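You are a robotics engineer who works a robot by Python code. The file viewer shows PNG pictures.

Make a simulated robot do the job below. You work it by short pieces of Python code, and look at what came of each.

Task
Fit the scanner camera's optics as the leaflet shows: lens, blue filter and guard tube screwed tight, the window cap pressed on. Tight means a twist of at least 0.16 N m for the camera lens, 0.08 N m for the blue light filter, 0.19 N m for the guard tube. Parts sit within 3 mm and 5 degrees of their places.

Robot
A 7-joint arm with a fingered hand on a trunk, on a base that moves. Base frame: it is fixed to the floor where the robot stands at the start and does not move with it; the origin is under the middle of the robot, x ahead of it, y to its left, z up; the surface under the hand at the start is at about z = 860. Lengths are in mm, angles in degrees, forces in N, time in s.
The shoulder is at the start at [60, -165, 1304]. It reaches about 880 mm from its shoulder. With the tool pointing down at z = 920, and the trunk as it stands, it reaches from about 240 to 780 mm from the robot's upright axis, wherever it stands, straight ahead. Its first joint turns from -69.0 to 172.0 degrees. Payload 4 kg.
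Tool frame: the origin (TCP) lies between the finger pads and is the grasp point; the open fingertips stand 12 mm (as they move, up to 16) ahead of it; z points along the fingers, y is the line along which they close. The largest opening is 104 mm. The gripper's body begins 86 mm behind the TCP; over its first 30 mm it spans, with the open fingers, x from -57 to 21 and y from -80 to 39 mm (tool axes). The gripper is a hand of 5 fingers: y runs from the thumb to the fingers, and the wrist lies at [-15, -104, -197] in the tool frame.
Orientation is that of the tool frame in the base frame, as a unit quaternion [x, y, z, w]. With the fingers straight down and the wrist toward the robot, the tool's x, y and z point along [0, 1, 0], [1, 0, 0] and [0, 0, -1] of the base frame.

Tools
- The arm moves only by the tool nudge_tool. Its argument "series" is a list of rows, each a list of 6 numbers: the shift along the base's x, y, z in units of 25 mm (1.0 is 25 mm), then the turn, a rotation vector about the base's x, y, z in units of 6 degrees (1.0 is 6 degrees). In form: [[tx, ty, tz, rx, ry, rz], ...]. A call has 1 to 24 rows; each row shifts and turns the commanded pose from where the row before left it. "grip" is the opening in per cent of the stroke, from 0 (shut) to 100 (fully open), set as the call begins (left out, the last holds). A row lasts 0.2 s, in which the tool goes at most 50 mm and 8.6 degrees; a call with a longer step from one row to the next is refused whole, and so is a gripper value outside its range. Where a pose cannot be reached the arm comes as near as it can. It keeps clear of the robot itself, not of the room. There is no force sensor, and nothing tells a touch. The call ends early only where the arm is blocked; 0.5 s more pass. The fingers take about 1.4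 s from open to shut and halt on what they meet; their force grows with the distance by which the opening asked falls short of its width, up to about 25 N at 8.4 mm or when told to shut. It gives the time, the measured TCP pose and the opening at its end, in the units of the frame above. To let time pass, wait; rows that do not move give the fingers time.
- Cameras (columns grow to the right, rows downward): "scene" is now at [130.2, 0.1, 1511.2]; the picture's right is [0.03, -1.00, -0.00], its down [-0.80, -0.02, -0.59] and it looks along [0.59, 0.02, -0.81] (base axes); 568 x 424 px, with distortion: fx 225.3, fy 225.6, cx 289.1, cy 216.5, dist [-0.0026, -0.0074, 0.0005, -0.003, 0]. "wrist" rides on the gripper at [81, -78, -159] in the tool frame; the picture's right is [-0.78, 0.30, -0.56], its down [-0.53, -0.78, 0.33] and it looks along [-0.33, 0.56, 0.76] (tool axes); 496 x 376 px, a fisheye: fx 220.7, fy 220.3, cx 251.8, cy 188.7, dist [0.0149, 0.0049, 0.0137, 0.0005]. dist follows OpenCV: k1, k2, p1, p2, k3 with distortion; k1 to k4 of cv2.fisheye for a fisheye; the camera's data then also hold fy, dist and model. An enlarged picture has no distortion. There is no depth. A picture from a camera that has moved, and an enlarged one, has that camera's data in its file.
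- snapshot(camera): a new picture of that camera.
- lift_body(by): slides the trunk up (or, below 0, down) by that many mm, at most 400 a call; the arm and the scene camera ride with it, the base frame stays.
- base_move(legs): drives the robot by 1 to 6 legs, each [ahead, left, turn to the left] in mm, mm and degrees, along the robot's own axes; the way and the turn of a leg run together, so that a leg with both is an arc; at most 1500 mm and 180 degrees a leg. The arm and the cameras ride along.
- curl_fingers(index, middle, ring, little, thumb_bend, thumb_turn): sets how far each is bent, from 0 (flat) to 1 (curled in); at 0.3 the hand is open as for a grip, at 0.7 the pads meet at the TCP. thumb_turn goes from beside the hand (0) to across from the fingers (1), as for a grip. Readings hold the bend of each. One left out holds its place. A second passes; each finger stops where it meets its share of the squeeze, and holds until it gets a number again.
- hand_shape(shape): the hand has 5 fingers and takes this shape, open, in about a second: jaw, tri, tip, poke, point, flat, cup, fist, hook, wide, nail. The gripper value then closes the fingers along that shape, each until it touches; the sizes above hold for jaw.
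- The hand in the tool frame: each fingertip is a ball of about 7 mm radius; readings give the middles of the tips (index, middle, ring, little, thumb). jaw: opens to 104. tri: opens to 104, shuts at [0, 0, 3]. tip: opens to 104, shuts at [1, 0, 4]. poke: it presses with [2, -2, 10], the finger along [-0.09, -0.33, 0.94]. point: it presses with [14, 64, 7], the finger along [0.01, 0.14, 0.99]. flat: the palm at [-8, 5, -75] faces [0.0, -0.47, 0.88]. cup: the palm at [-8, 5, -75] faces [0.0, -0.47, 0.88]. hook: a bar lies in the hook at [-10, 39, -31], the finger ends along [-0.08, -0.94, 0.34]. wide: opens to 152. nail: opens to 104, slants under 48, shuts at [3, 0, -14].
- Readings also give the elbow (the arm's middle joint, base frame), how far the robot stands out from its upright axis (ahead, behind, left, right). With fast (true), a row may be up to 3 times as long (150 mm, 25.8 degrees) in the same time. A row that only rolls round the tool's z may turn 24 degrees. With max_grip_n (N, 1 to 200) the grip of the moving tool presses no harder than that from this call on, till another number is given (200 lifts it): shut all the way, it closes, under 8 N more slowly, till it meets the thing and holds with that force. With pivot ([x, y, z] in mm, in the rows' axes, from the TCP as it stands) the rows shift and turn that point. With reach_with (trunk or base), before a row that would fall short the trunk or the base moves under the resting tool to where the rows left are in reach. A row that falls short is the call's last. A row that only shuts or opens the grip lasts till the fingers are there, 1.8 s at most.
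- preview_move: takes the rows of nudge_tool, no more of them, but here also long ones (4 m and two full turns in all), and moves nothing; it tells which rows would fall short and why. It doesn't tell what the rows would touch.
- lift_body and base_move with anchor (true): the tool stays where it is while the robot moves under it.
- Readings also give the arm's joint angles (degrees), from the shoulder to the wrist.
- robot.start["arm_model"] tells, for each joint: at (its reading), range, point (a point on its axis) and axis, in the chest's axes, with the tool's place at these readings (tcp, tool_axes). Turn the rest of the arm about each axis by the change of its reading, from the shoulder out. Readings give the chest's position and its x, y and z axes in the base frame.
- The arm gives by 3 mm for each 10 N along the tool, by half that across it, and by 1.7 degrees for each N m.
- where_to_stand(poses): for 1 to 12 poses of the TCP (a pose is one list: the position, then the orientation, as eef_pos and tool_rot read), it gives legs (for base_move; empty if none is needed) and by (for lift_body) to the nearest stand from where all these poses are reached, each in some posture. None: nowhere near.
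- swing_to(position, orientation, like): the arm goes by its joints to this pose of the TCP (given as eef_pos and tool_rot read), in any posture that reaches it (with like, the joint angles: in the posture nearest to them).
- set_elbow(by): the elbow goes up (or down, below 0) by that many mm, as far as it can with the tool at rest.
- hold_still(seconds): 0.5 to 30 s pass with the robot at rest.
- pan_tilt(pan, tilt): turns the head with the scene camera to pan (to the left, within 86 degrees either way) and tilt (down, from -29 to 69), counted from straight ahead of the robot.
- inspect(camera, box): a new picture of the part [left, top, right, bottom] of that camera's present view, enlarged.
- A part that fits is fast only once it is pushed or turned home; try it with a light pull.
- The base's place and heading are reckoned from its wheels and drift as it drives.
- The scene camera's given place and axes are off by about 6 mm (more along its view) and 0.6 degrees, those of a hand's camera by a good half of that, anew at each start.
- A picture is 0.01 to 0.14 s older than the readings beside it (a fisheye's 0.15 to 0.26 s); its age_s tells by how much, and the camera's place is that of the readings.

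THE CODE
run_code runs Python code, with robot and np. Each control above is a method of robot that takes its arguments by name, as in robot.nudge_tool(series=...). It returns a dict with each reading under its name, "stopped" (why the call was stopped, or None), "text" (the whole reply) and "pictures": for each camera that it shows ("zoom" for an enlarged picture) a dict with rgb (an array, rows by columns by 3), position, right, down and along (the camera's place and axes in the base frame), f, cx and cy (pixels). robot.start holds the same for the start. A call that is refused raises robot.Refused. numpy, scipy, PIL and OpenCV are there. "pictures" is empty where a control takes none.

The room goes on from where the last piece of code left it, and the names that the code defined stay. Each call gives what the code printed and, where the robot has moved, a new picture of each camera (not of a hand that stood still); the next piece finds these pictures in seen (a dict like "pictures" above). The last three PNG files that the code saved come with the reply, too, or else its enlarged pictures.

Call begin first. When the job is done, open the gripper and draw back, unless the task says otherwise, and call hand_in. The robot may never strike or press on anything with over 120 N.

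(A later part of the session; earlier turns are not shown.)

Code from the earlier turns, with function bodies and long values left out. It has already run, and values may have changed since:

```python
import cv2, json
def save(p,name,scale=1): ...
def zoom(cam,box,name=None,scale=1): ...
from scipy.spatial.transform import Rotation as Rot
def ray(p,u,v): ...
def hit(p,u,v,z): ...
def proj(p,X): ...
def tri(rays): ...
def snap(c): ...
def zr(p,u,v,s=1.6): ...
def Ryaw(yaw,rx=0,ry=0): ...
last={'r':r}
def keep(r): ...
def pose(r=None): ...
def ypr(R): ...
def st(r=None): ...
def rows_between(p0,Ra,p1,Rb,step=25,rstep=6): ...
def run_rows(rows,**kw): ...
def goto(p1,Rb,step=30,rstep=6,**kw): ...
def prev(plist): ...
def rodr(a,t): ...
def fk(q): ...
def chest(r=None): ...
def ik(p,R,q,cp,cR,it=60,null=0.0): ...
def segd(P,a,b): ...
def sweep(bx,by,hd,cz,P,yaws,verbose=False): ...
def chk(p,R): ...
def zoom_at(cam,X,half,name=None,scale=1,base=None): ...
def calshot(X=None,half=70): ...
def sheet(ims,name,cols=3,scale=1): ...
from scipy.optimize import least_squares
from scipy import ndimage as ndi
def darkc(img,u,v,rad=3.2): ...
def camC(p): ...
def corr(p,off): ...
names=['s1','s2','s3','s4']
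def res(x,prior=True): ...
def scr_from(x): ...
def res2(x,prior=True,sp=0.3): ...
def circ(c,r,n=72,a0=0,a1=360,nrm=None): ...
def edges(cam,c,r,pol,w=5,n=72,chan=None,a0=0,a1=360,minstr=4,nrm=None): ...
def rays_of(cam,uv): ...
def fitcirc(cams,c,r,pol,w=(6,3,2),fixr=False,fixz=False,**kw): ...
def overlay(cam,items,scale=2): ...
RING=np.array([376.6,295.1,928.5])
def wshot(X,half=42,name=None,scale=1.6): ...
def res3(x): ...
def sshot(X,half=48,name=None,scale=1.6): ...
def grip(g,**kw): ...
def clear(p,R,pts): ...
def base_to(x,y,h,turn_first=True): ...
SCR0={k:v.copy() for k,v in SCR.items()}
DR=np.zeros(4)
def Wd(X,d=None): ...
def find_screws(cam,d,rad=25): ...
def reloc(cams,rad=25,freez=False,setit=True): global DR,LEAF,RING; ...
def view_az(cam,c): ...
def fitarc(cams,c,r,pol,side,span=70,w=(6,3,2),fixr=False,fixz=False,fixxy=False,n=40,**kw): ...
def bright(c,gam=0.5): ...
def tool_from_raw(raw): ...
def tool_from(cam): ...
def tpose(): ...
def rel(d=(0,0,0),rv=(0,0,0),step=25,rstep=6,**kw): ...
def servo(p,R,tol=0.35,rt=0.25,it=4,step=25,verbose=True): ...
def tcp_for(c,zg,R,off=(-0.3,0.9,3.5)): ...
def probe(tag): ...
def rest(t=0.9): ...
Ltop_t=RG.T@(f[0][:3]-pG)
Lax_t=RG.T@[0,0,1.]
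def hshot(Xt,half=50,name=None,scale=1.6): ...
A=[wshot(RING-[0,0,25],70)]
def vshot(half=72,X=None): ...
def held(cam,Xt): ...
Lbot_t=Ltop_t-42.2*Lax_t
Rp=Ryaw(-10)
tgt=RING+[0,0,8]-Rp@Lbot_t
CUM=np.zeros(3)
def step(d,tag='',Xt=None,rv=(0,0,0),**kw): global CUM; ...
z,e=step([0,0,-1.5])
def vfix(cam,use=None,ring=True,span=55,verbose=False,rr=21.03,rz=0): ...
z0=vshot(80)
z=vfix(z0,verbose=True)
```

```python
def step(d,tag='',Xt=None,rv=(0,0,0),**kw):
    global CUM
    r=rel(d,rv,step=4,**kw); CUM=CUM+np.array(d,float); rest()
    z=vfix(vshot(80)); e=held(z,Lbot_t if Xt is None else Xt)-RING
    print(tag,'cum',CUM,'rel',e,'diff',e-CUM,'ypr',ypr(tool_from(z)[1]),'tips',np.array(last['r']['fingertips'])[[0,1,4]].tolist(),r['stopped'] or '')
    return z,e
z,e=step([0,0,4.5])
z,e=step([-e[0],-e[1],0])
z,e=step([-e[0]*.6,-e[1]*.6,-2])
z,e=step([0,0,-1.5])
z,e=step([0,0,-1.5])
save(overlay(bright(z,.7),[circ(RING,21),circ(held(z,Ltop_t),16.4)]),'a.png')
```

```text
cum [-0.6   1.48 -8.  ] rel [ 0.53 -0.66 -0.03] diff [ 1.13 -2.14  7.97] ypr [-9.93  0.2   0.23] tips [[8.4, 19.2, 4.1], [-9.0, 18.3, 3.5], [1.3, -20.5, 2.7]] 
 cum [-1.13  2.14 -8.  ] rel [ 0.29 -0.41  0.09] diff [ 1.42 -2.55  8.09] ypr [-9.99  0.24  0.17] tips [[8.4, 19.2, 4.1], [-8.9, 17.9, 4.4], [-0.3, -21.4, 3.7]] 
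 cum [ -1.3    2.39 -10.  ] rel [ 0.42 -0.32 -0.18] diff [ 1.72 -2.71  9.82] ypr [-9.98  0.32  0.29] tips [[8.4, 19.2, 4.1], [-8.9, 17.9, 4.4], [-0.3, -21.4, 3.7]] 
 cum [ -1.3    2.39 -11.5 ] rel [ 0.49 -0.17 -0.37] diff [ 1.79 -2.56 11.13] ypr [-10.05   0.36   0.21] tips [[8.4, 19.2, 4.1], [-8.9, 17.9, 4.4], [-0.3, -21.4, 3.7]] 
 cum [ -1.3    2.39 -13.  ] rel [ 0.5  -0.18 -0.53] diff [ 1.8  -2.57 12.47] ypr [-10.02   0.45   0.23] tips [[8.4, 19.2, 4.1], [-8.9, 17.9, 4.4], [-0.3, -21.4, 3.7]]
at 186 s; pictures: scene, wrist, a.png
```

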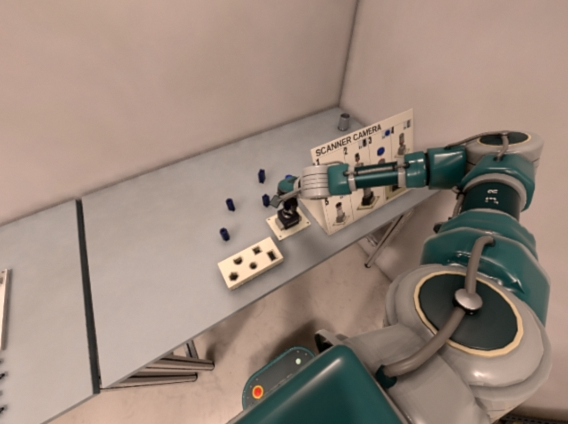

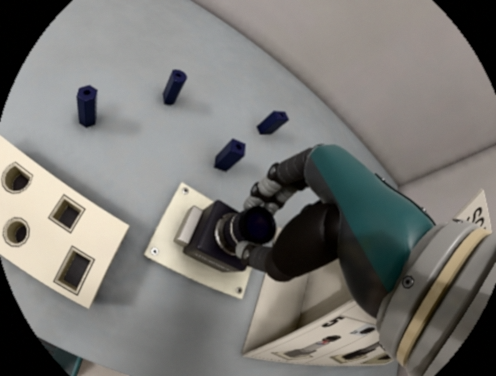

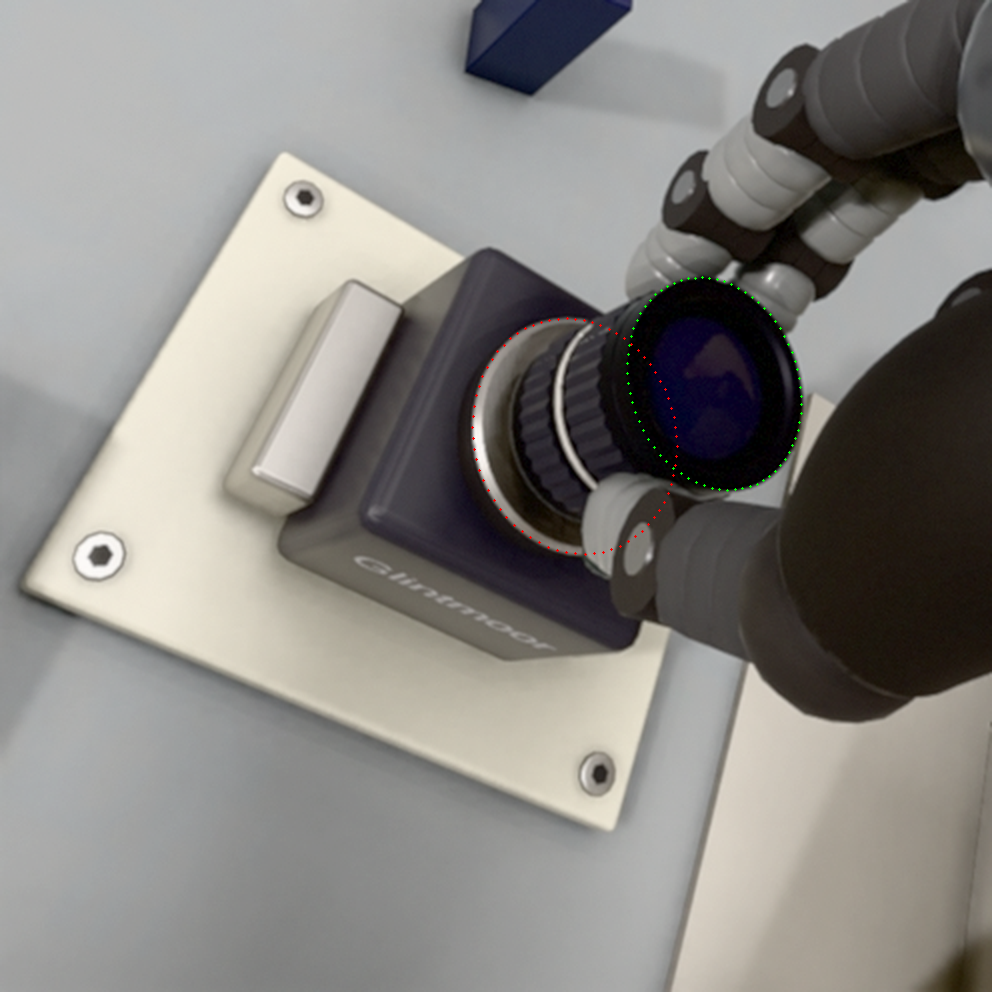

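```python
z,e=step([0.8,-0.8,2.3])
def turn(deg,dz=0,off=(-0.25,0.7,0),rstep=6,**kw):
    global CUM
    p,R=pose(); n=int(np.ceil(abs(deg)/rstep)); piv=R@np.array(off)
    r=run_rows([[0,0,dz/n/25,0,0,deg/n/6]]*n,pivot=[float(x) for x in piv],**kw); CUM=CUM+[0,0,dz]; return r
def look(tag='',Xt=None):
    rest(); z=vfix(vshot(80)); e=held(z,Lbot_t if Xt is None else Xt)-RING
    print(tag,'cum',CUM,'rel',e,'diff',e-CUM,'ypr',ypr(tool_from(z)[1]),'tips',np.array(last['r']['fingertips'])[[0,1,4]].tolist(),last['r']['stopped'] or '')
    return z,e
Z=[z]
for i in range(3):
    turn(-30); z,e=look(); Z.append(z)
st()
sheet([overlay(bright(z,.6),[circ(RING,21),circ(held(z,Ltop_t),16.4)])[150:700,350:900] for z in Z],'a.png',2,1.3)
sshot(RING+[0,0,10],name='b.png');
```

```text
cum [ -0.5    1.59 -10.7 ] rel [ 0.63 -0.27 -0.35] diff [ 1.13 -1.86 10.35] ypr [-10.02   0.28   0.25] tips [[8.4, 19.2, 4.1], [-9.4, 18.2, 3.9], [-0.3, -21.4, 3.7]] 
 cum [ -0.5    1.59 -10.7 ] rel [ 0.32 -0.82 -0.37] diff [ 0.82 -2.4  10.33] ypr [-39.84   0.15  -0.2 ] tips [[7.9, 18.5, 3.4], [-9.4, 18.2, 3.9], [-0.3, -21.4, 3.7]] 
 cum [ -0.5    1.59 -10.7 ] rel [-0.15 -0.79 -0.63] diff [ 0.35 -2.38 10.07] ypr [-69.99   0.19  -0.11] tips [[8.8, 17.7, 4.0], [-9.4, 18.2, 3.9], [-0.3, -21.4, 3.7]] 
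 cum [ -0.5    1.59 -10.7 ] rel [-0.29 -0.53 -0.37] diff [ 0.21 -2.11 10.33] ypr [-99.7    0.28  -0.03] tips [[7.6, 19.0, 4.1], [-9.4, 18.2, 3.9], [-0.3, -21.4, 3.7]] 
t 194.1 pos [373.6 294.2 959.5] yaw,leanx,leany [-99.76   0.24   0.09] w 24.3 stopped None J [65.0, 50.3, -86.5, 102.0, 49.1, -108.3, 143.6] elbow [139.0, 194.4, 1232.4]
at 194 s; pictures: scene, wrist, a.png, b.png
```

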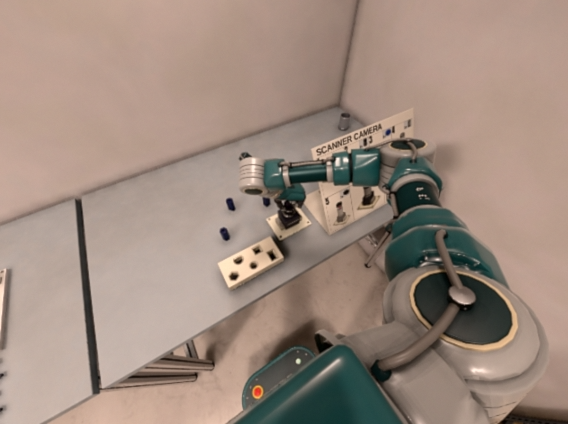

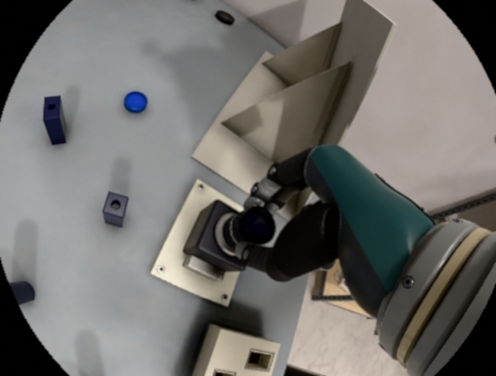

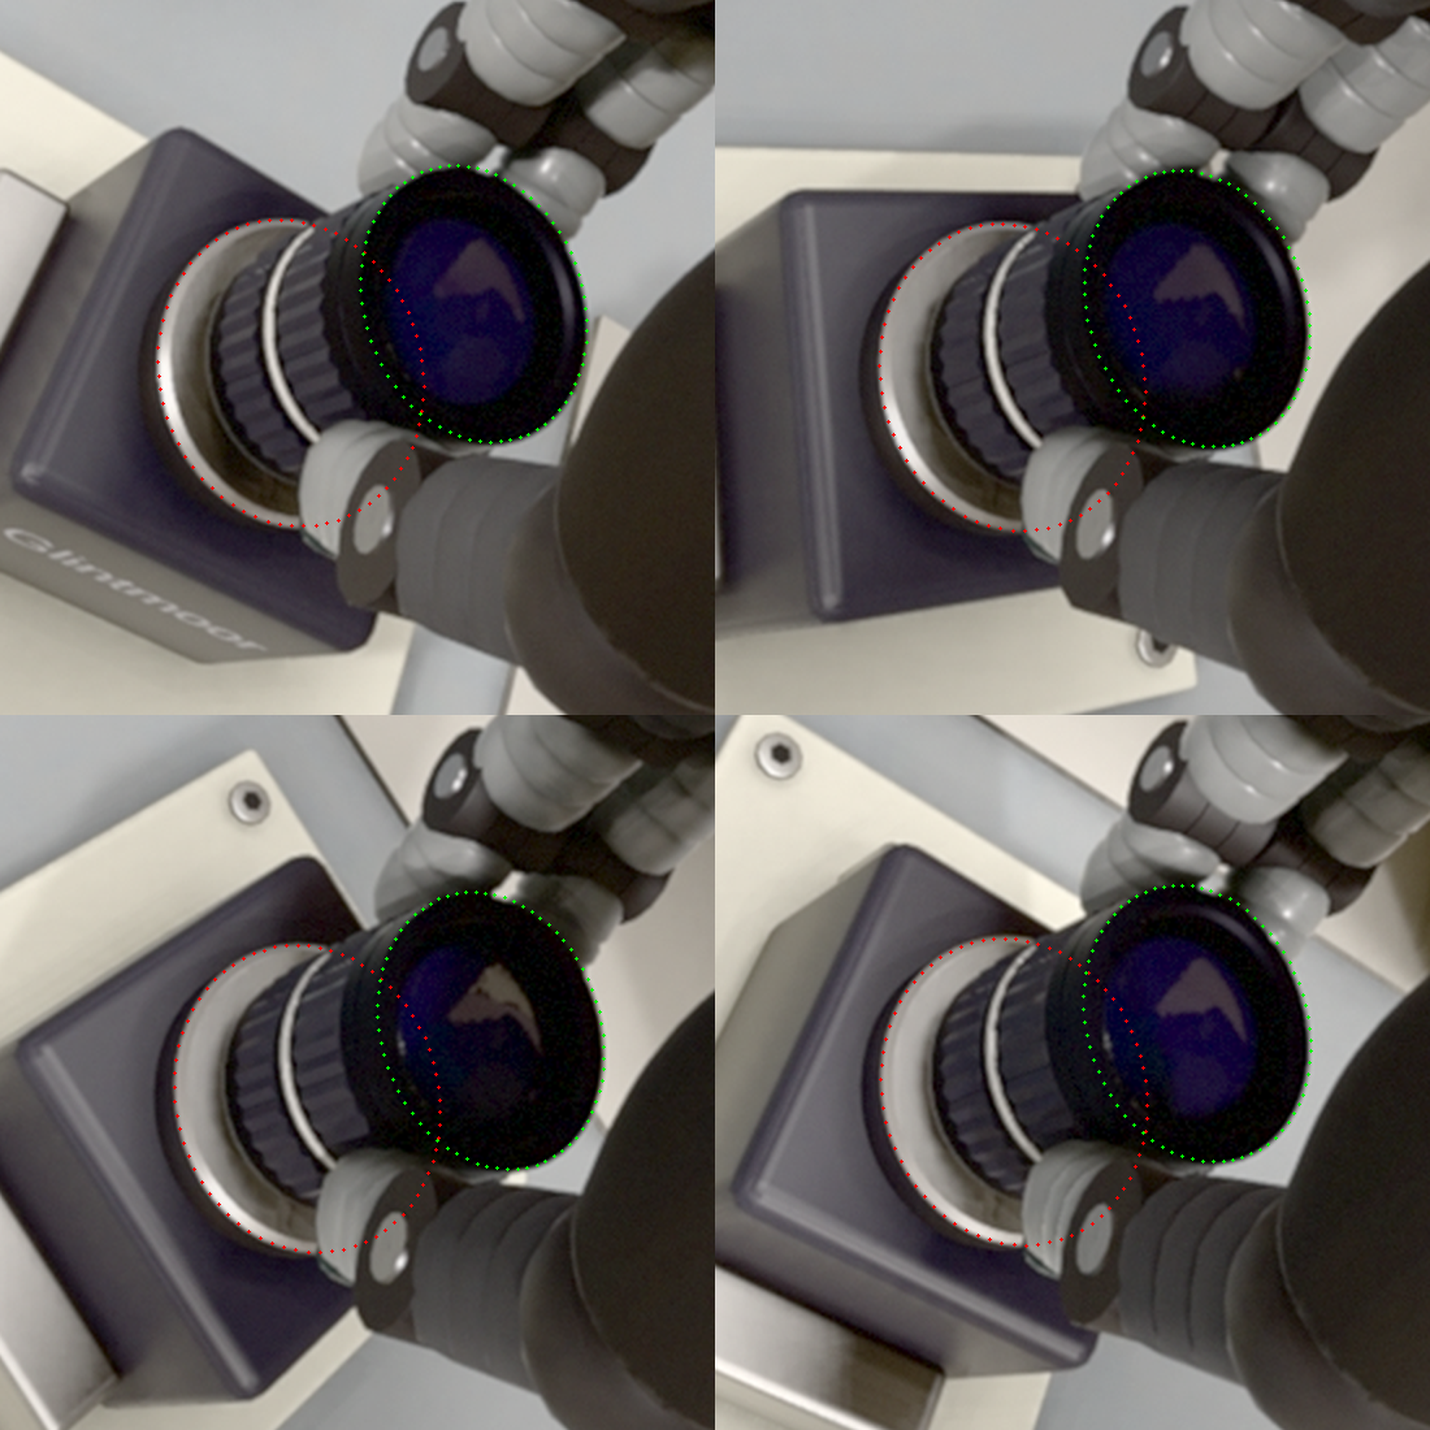

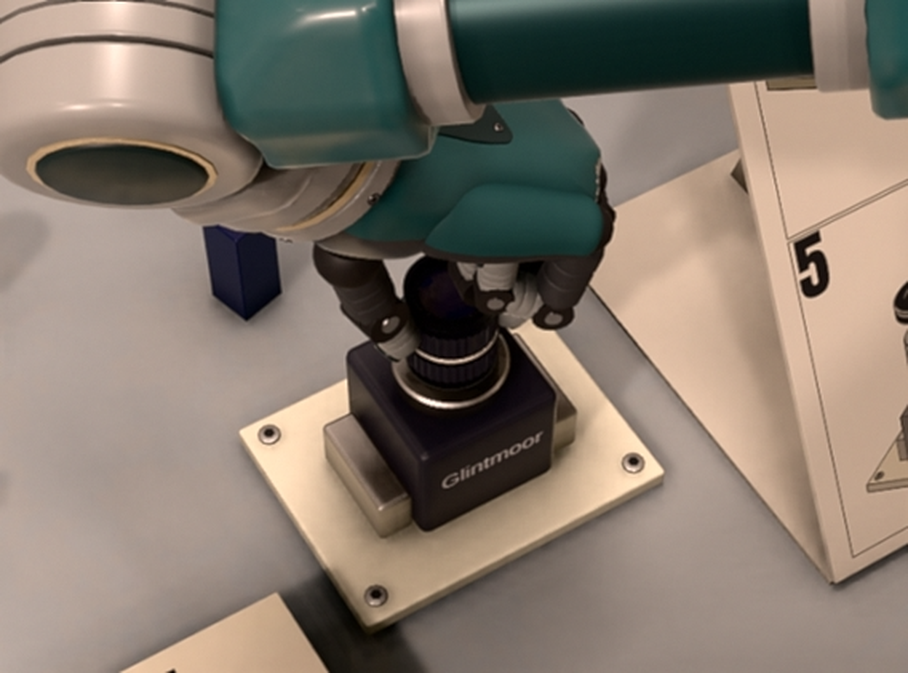

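```python
z,e=step([0,0,2.5]); z,e=step([0,0,2.0]); z,e=step([0,0,1.0])
save(overlay(bright(z,.6),[circ(RING,21),circ(held(z,Ltop_t),16.4)]),'a.png')
```

```text
cum [-0.5   1.59 -8.2 ] rel [-0.37 -0.62  0.23] diff [ 0.13 -2.2   8.43] ypr [-99.75   0.25  -0.02] tips [[7.6, 19.0, 4.1], [-9.4, 18.2, 3.9], [-0.3, -21.4, 3.7]] 
 cum [-0.5   1.59 -6.2 ] rel [-0.44 -0.75  0.49] diff [ 0.06 -2.34  6.69] ypr [-99.72   0.24  -0.04] tips [[8.0, 17.5, 3.8], [-8.6, 17.8, 3.5], [-0.2, -22.1, 3.2]] 
 cum [-0.5   1.59 -5.2 ] rel [-0.45 -0.76  0.57] diff [ 0.05 -2.35  5.77] ypr [-99.71   0.22  -0.03] tips [[8.0, 17.5, 3.8], [-8.6, 17.8, 3.5], [-0.2, -22.1, 3.2]]
at 198 s; pictures: scene, wrist, a.png
```

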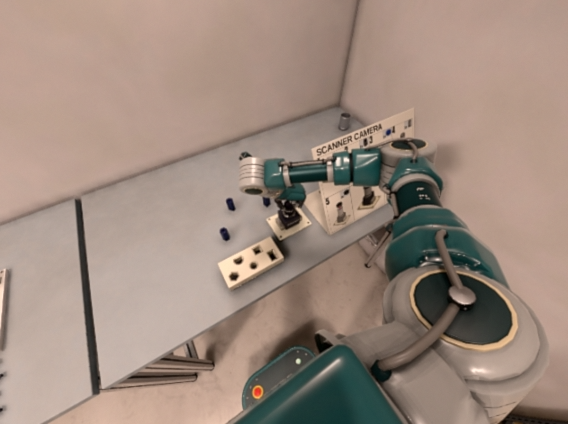

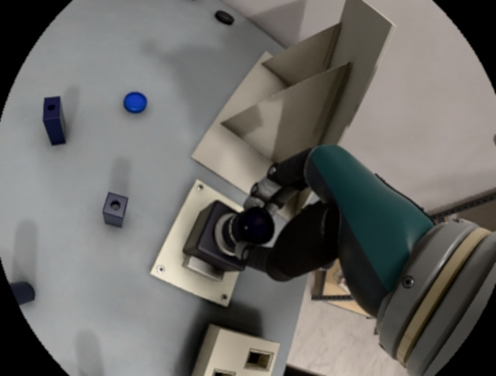

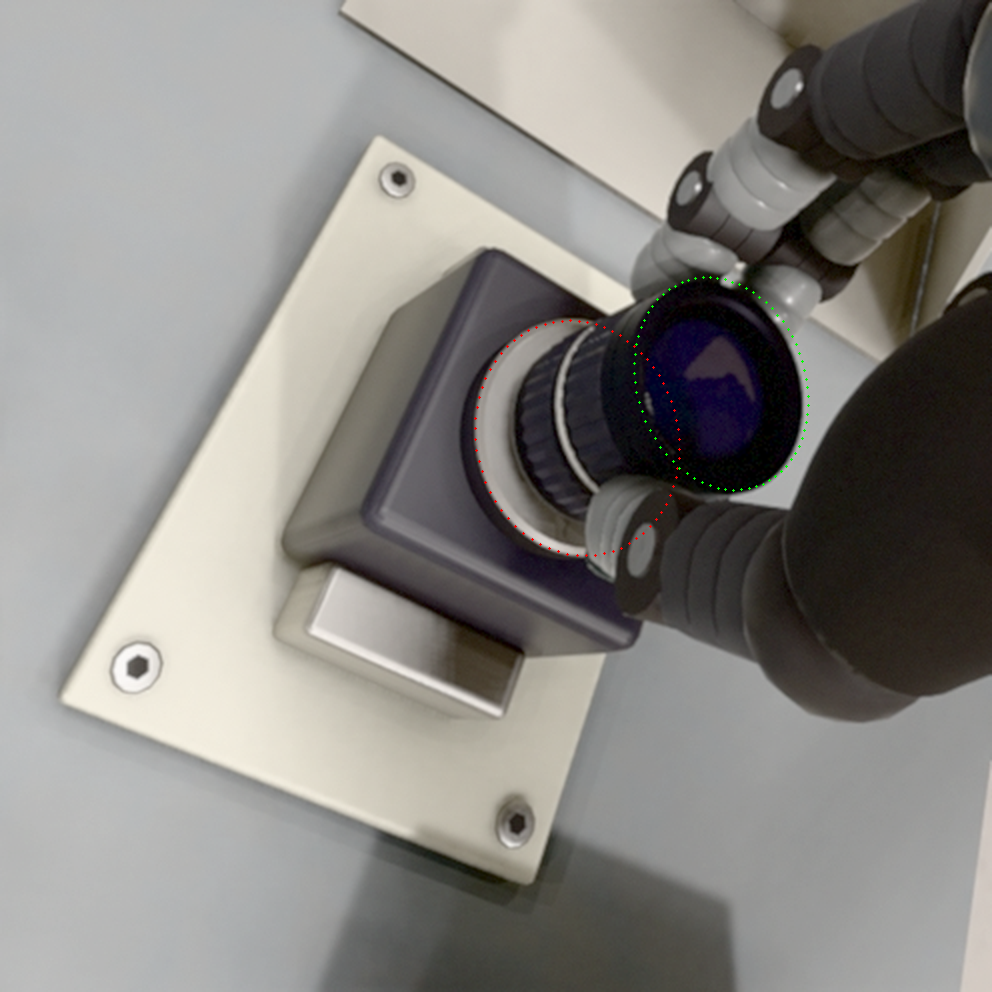

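```python
def unwrap(cam,c,r,z0,z1,aw=55,res=0.25,zres=0.1,ref=None):
    p,R=tool_from(cam); a0=(ypr(R)[0]+134) if ref is None else ref
    a=np.radians(a0+np.arange(-aw,aw,res)); zz=np.arange(z1,z0,-zres)
    A,Zz=np.meshgrid(a,zz); P=np.stack([c[0]+r*np.cos(A),c[1]+r*np.sin(A),Zz],-1).reshape(-1,3)
    uv=proj(cam,P).reshape(*A.shape,2).astype(np.float32)
    return cv2.remap(cam['rgb'],uv[...,0],uv[...,1],cv2.INTER_CUBIC)
def fine(zv,X,half=42):
    """sharper picture from the same resting pose, with the refined camera pose"""
    f=wshot(X,half); f['position']=zv['position']; f['right'],f['down'],f['along']=zv['right'],zv['down'],zv['along']; return f
def norm(im):
    im=im.astype(np.float32); return np.clip(255*(im/np.percentile(im,90)*.6)**0.7,0,255).astype(np.uint8)
U=[]
def lookL(tag=''):
    z,e=look(tag); f=fine(z,RING+[0,0,20]); U.append(norm(unwrap(f,RING,16.7,RING[2]+6,RING[2]+36,zres=0.2))); return z,e,f
z,e=step([0,0,-3.2])
grip(50); z,e,f=lookL('open')
turn(90,rstep=8); z,e,f=lookL('back')
save(overlay(bright(z,.6),[circ(RING,21),circ(RING+[0,0,42.2],16.4)]),'b.png')
r=grip(0,max_grip_n=10); z,e,f=lookL('shut')
for i in range(3):
    turn(-30,dz=-0.15); z,e,f=lookL('turn')
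sheet(U,'a.png',1,1.5)
```

```text
cum [-0.5   1.59 -8.4 ] rel [-0.25 -0.68  0.22] diff [ 0.25 -2.27  8.62] ypr [-99.77   0.24  -0.07] tips [[8.0, 17.5, 3.8], [-8.6, 17.8, 3.5], [-0.5, -20.3, 2.6]] 
open cum [-0.5   1.59 -8.4 ] rel [ 0.59 -1.1  -0.09] diff [ 1.09 -2.69  8.31] ypr [-99.78   0.36   0.02] tips [[9.4, 33.7, 4.1], [-8.3, 32.5, 3.2], [0.0, -33.8, 2.9]] 
back cum [-0.5   1.59 -8.4 ] rel [-0.89  0.22 -0.77] diff [-0.39 -1.37  7.63] ypr [-10.16  -0.16   0.01] tips [[9.4, 33.7, 4.1], [-8.3, 32.5, 3.2], [0.0, -33.8, 2.9]] 
shut cum [-0.5   1.59 -8.4 ] rel [-0.26  0.39 -0.8 ] diff [ 0.24 -1.2   7.6 ] ypr [-10.11  -0.12   0.05] tips [[8.8, 19.2, 4.8], [-8.5, 20.6, 4.0], [0.6, -20.4, 2.9]] 
turn cum [-0.5   1.59 -8.55] rel [-0.31  0.01 -0.98] diff [ 0.19 -1.58  7.57] ypr [-40.04   0.21   0.38] tips [[9.0, 18.9, 3.6], [-8.5, 20.6, 4.0], [0.0, -20.4, 2.9]] 
turn cum [-0.5   1.59 -8.7 ] rel [-0.35  0.02 -0.72] diff [ 0.15 -1.57  7.98] ypr [-70.03   0.16   0.16] tips [[9.6, 19.0, 3.9], [-8.5, 20.6, 4.0], [0.0, -20.4, 2.9]] 
turn cum [-0.5   1.59 -8.85] rel [-0.42 -0.08 -0.63] diff [ 0.08 -1.66  8.22] ypr [-99.83  -0.18   0.04] tips [[9.6, 19.0, 3.9], [-8.5, 20.6, 4.0], [0.0, -20.4, 2.9]]
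at 216 s; pictures: scene, wrist, b.png, a.png
```

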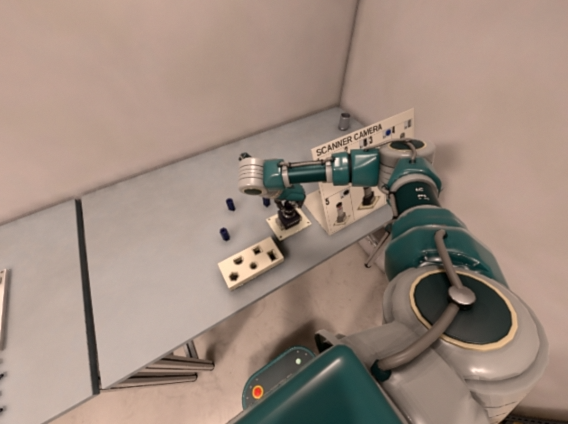

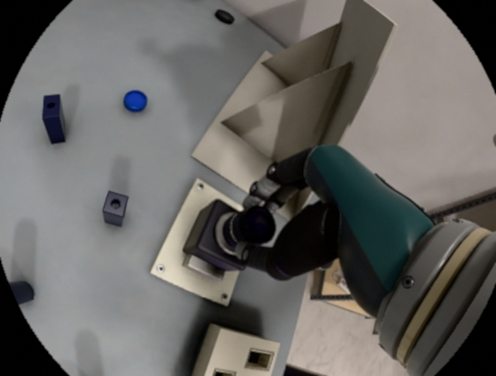

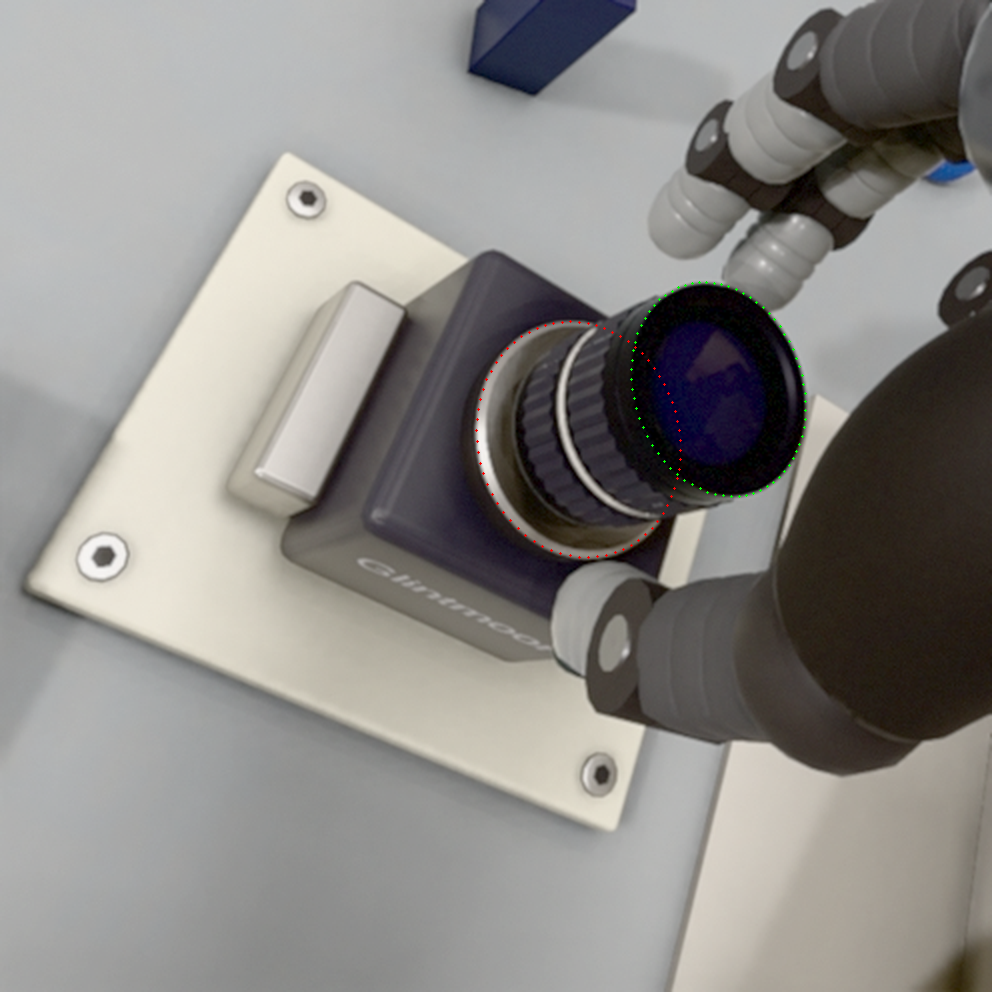

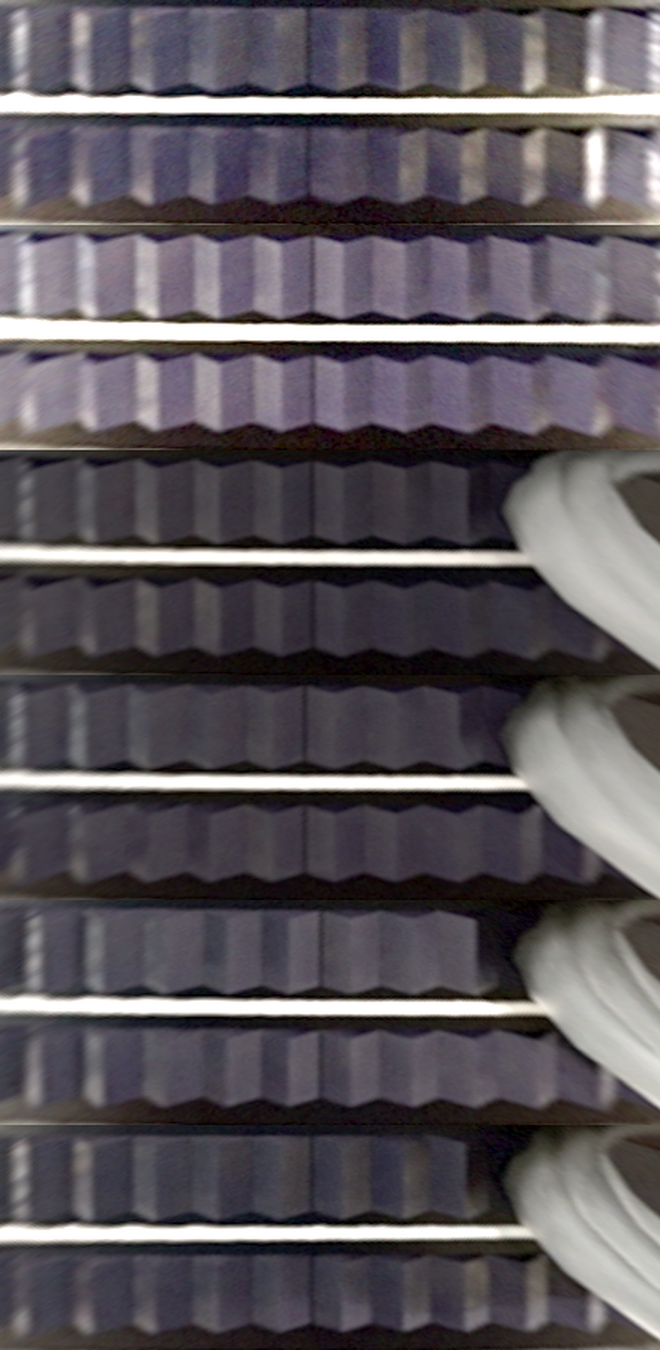

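```python
def knurl(f,c,r,z0,z1,period=10.,aw=30,shift=-12):
    """phase of the knurl (deg, relative to the hand) from the zigzag edge between z0..z1"""
    p,R=tool_from(f); ref=ypr(R)[0]+134+shift
    u=unwrap(f,c,r,z0,z1,aw=aw,ref=ref).astype(np.float32).mean(2)
    a=np.arange(-aw,aw,0.25); prof=u.mean(0); prof=prof-ndi.uniform_filter1d(prof,int(period*4),mode='nearest')
    w=np.hanning(len(a)); F=(prof*w*np.exp(-2j*np.pi*a/period)).sum()
    return round(float(-np.angle(F)/(2*np.pi)*period%period),1),round(float(abs(F)/w.sum()),1)
def bandz(f):
    u=unwrap(f,RING,16.7,RING[2]+12,RING[2]+28,aw=30,zres=0.05,ref=ypr(tool_from(f)[1])[0]+124).astype(np.float32).mean(2).mean(1)
    zz=np.arange(28,12,-0.05)[:len(u)]; w=np.clip(u-(u.max()+np.median(u))/2,0,None); return float((w*zz).sum()/w.sum())
def lookL(tag=''):
    rest(); z=vfix(vshot(80)); e=held(z,Lbot_t)-RING; f=fine(z,RING+[0,0,20]); b=bandz(f)
    U.append(norm(unwrap(f,RING,16.7,RING[2]+b-15,RING[2]+b+15,zres=0.2,aw=40,ref=ypr(tool_from(f)[1])[0]+120)))
    tp=np.array(last['r']['fingertips'])
    print('%-6s'%tag,'rel',e,'diff',e-CUM,'yaw %.2f'%ypr(tool_from(z)[1])[0],'read %.2f'%ypr(pose()[1])[0],'band %.2f'%b,'knurl',knurl(f,RING,16.7,RING[2]+b-13.3,RING[2]+b-11.3),'tipx',tp[[0,1,4],0],last['r']['stopped'] or '')
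    return z,e,f
U=[]
def strokeL(force=10,back=95,fw=95):
    grip(50); lookL('open'); turn(back,rstep=8); grip(0,max_grip_n=force); lookL('shut'); turn(-fw,dz=-0.25); return lookL('turned')
grip(50); turn(-3); 
for i in range(2): z,e,f=strokeL()
sheet(U,'a.png',3,1.5)
```

```text
open   rel [-0.23 -1.07  0.13] diff [ 0.27 -2.66  8.98] yaw -102.85 read -102.86 band 21.71 knurl (5.1, 1.9) tipx [ 8.8 -9.3 -0.8] 
shut   rel [ 0.32 -1.17 -0.14] diff [ 0.82 -2.75  8.71] yaw -8.06 read -8.19 band 21.72 knurl (1.6, 3.4) tipx [ 9.9 -9.4  1.2] 
turned rel [-1.02 -0.81 -0.39] diff [-0.52 -2.4   8.71] yaw -102.82 read -102.74 band 21.49 knurl (1.3, 2.2) tipx [ 8.7 -8.8  1.2] 
open   rel [-0.01 -1.05 -0.52] diff [ 0.49 -2.63  8.58] yaw -102.76 read -102.74 band 21.48 knurl (0.3, 2.0) tipx [ 8.5 -8.9  0.1] 
shut   rel [-1.38  0.46 -0.38] diff [-0.88 -1.13  8.72] yaw -7.94 read -8.03 band 21.45 knurl (6.3, 2.6) tipx [ 8.7 -7.9  0.8] 
turned rel [-0.37  0.46 -0.58] diff [ 0.13 -1.13  8.77] yaw -102.90 read -102.97 band 21.20 knurl (4.7, 2.0) tipx [ 8.7 -7.7  0.9]
at 244 s; pictures: scene, wrist, a.png
```

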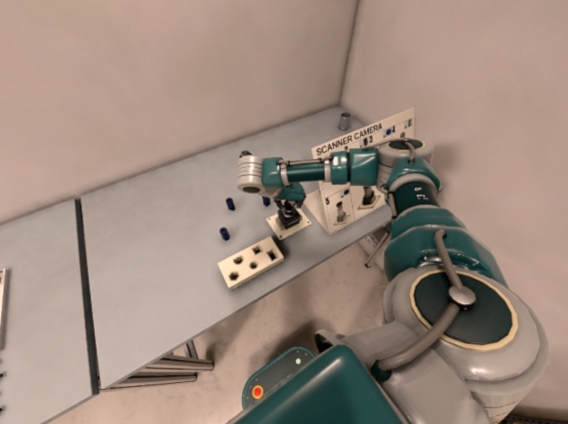

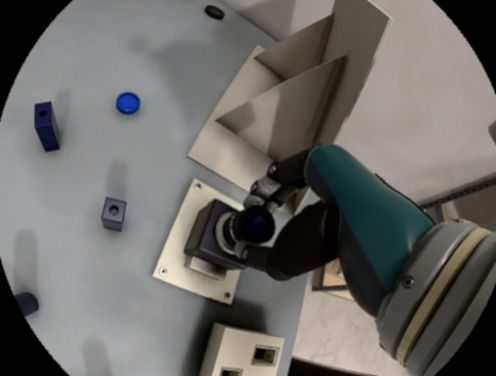

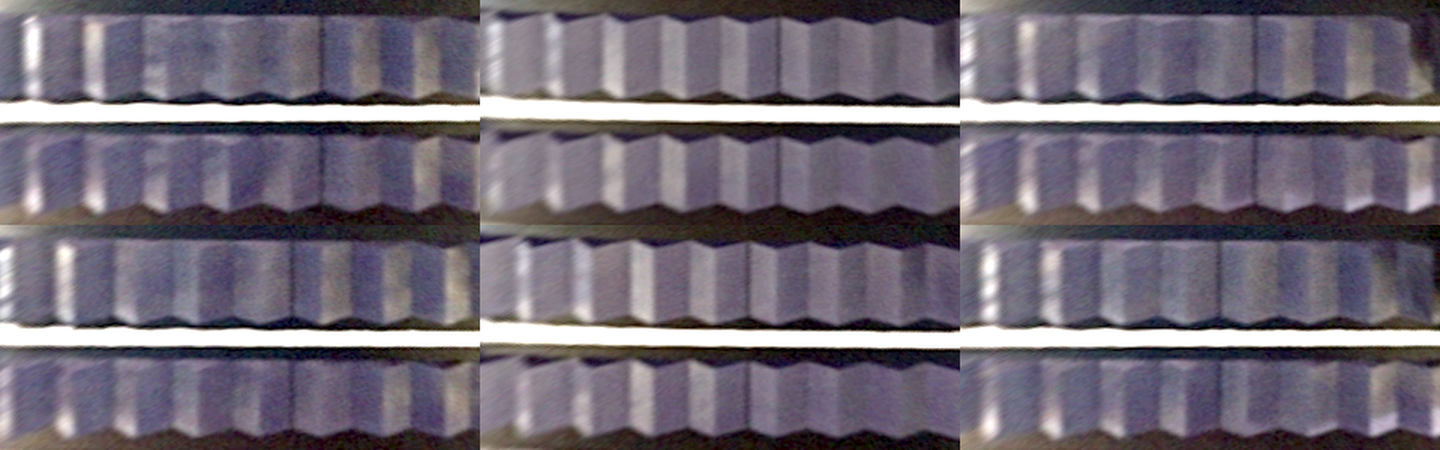

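```python
LOG=[]
def lookL(tag=''):
    rest(); z=vfix(vshot(80)); e=held(z,Lbot_t)-RING; f=fine(z,RING+[0,0,20]); b=bandz(f)
    U.append(norm(unwrap(f,RING,16.7,RING[2]+b-15,RING[2]+b+15,zres=0.2,aw=40,ref=ypr(tool_from(f)[1])[0]+120)))
    tp=np.array(last['r']['fingertips']); k=knurl(f,RING,16.7,RING[2]+b-13.3,RING[2]+b-11.3); y=ypr(tool_from(z)[1])[0]
    print('%-6s'%tag,'rel',e,'diff',e-CUM,'yaw %.2f'%y,'read %.2f'%ypr(pose()[1])[0],'band %.2f'%b,'knurl',k,'tipx',tp[[0,1,4],0],last['r']['stopped'] or '')
    LOG.append(dict(tag=tag,b=b,k=k[0],y=y,f=f,z=z,e=e)); return z,e,f
U=[]
for i in range(5):
    z,e,f=strokeL()
    db=LOG[-1]['b']-LOG[-2]['b']; dk=(LOG[-1]['k']-LOG[-2]['k']+5)%10-5
    print('--> sank %.2f knurl shift %.1f'%(db,dk))
    if db>-0.15 or abs(dk)>2.5 or last['r']['stopped']: break
sheet(U,'a.png',3,1.2)
```

```text
open   rel [-0.22  0.76 -0.54] diff [ 0.28 -0.83  8.81] yaw -102.91 read -102.97 band 21.21 knurl (4.5, 1.8) tipx [ 8.2 -8.5 -0.3] 
shut   rel [ 0.22  0.39 -0.72] diff [ 0.72 -1.19  8.63] yaw -7.93 read -7.95 band 21.16 knurl (1.3, 3.0) tipx [ 9.2 -7.9 -0.1] 
turned rel [-0.23 -0.69 -0.49] diff [ 0.27 -2.27  9.11] yaw -102.92 read -102.86 band 21.18 knurl (2.6, 2.0) tipx [ 9.2 -8.9  0.1] 
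--> sank 0.02 knurl shift 1.3
at 257 s; pictures: scene, wrist, a.png
```

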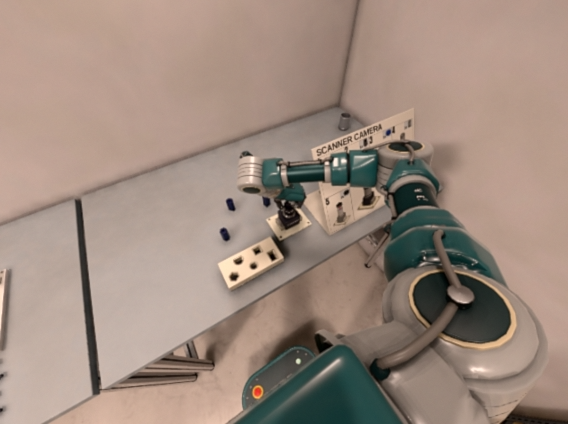

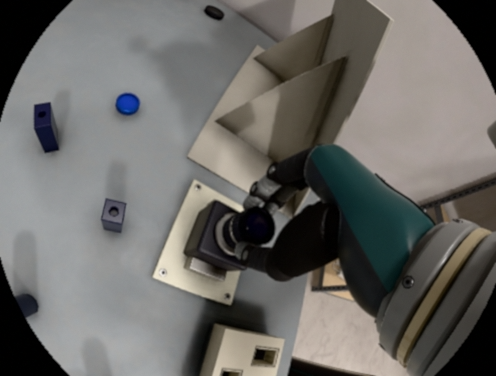

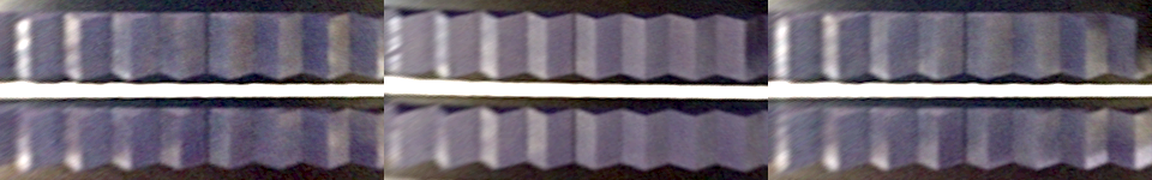

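```python
U=[]
grip(50); lookL('open'); turn(50,rstep=8); lookL('back'); grip(0,max_grip_n=10); lookL('shut')
for i in range(6):
    turn(-3); lookL('t-3')
grip(50); lookL('open')
print([ (round(l['y'],2), round((l['k']+l['y'])%10,1)) for l in LOG[-10:]])
sheet([norm(unwrap(l['f'],RING,16.7,RING[2]+7,RING[2]+35,zres=0.4,aw=40,ref=-62+120)) for l in LOG[-9:]],'a.png',1,2)
```

```text
open   rel [-0.02 -0.91  0.18] diff [ 0.48 -2.49  9.78] yaw -102.99 read -102.97 band 21.10 knurl (2.6, 1.8) tipx [ 8.1 -9.1 -0.2] 
back   rel [-0.49  0.03  0.25] diff [ 0.01 -1.56  9.85] yaw -52.92 read -52.80 band 21.07 knurl (4.9, 2.8) tipx [ 8.1 -9.1 -0.2] 
   vfix ['s2', 's3'] 16 [ 2.19 -0.06  7.03  0.37 -0.02 -0.04] 5.9
shut   rel [-0.19  2.52  5.4 ] diff [ 0.31  0.93 15.  ] yaw -53.04 read -52.80 band 21.52 knurl (7.0, 2.0) tipx [ 8.9 -7.6  1.9] 
t-3    rel [ 0.02 -0.75 -0.54] diff [ 0.52 -2.34  9.06] yaw -56.09 read -56.03 band 21.06 knurl (6.8, 2.8) tipx [ 8.8 -7.6 -0.1] 
t-3    rel [-0.23 -1.04 -0.64] diff [ 0.27 -2.63  8.96] yaw -58.88 read -59.04 band 21.13 knurl (6.1, 2.8) tipx [ 8.8 -7.6  1.8] 
t-3    rel [-0.3  -1.17 -0.48] diff [ 0.2  -2.76  9.12] yaw -61.79 read -61.76 band 20.93 knurl (4.3, 3.2) tipx [ 8.8 -8.7  1.8] 
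t-3    rel [-0.4  -1.01 -0.53] diff [ 0.09 -2.6   9.07] yaw -64.85 read -64.93 band 21.00 knurl (6.0, 2.9) tipx [ 8.8 -8.7  1.8] 
t-3    rel [-0.47 -0.83 -0.32] diff [ 0.03 -2.42  9.28] yaw -67.79 read -67.85 band 20.98 knurl (5.8, 3.2) tipx [ 8.8 -8.7  1.8] 
t-3    rel [-0.61 -0.82 -0.17] diff [-0.11 -2.41  9.43] yaw -70.78 read -70.77 band 21.19 knurl (6.2, 3.0) tipx [ 8.8 -8.7  1.8] 
open   rel [-0.87  0.07  0.37] diff [-0.37 -1.52  9.97] yaw -70.80 read -70.77 band 21.08 knurl (5.9, 2.5) tipx [ 9.1 -8.9  0.4] 
[(np.float64(-102.99), np.float64(9.6)), (np.float64(-52.92), np.float64(2.0)), (np.float64(-53.04), np.float64(4.0)), (np.float64(-56.09), np.float64(0.7)), (np.float64(-58.88), np.float64(7.2)), (np.float64(-61.79), np.float64(2.5)), (np.float64(-64.85), np.float64(1.2)), (np.float64(-67.79), np.float64(8.0)), (np.float64(-70.78), np.float64(5.4)), (np.float64(-70.8), np.float64(5.1))]
at 277 s; pictures: scene, wrist, a.png
```

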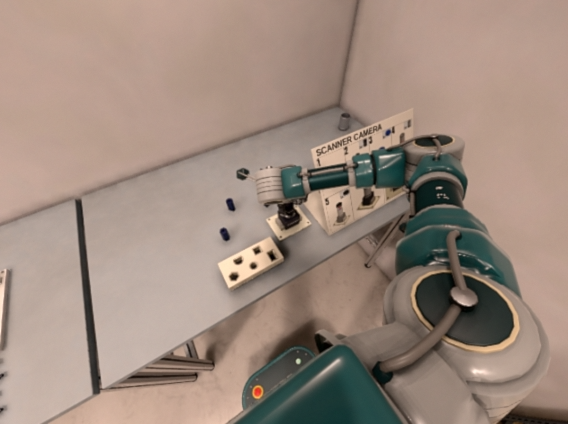

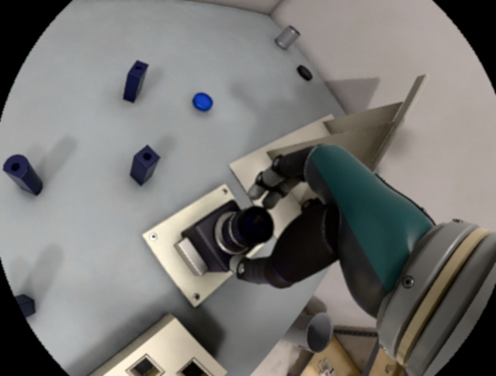

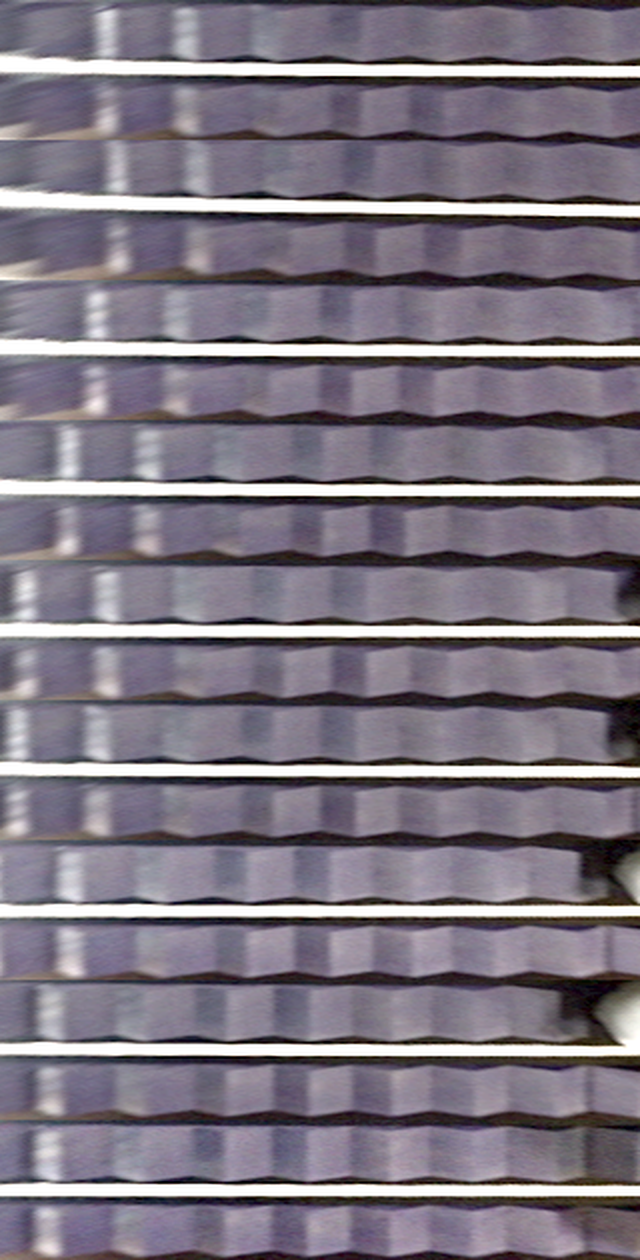

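```python
import time
t0=time.time()
U=[]
turn(-32,rstep=8)
def strokeL(force=10,back=95,fw=95):
    turn(back,rstep=8); grip(0,max_grip_n=force); lookL('shut'); turn(-fw,dz=-0.21,rstep=8); lookL('turned'); grip(50); return lookL('open')
for i in range(5):
    z,e,f=strokeL()
    db=LOG[-1]['b']-LOG[-4]['b']; dk=(LOG[-2]['k']-LOG[-3]['k']+5)%10-5; lag=LOG[-2]['y']-LOG[-1]['y']
    print('--> sank %.2f knurl shift %.1f lag %.2f'%(db,dk,lag))
    if abs(dk)>3 or lag>0.2 or last['r']['stopped']: break
sheet(U,'a.png',3,1.2); print(time.time()-t0)
```

```text
shut   rel [-0.03 -0.43 -0.26] diff [ 0.47 -2.02  9.34] yaw -8.26 read -8.19 band 21.04 knurl (2.5, 3.2) tipx [ 9.5 -7.7  0.3] 
turned rel [-0.06 -0.71 -0.2 ] diff [ 0.44 -2.3   9.61] yaw -103.03 read -102.97 band 21.00 knurl (4.0, 2.0) tipx [ 9.5 -9.3  0.3] 
open   rel [ 1.38 -0.88  0.68] diff [ 1.88 -2.47 10.49] yaw -102.99 read -102.97 band 20.92 knurl (2.9, 1.8) tipx [ 8.1 -7.8 -0.5] 
--> sank -0.16 knurl shift 1.5 lag -0.04
shut   rel [1.75 0.05 1.04] diff [ 2.25 -1.54 10.85] yaw -8.03 read -7.95 band 20.91 knurl (9.1, 3.3) tipx [ 8.6 -9.3  0.1] 
turned rel [-0.69 -1.5   0.75] diff [-0.19 -3.09 10.77] yaw -103.32 read -103.21 band 20.81 knurl (2.6, 2.2) tipx [ 8.4 -7.5  0.1] 
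open   rel [ 0.05 -1.07  0.16] diff [ 0.55 -2.66 10.18] yaw -103.09 read -103.09 band 20.70 knurl (1.2, 2.0) tipx [ 8.6 -9.2  0.6] 
--> sank -0.22 knurl shift 3.5 lag -0.22
96.41394257545471
at 303 s; pictures: scene, wrist, a.png
```

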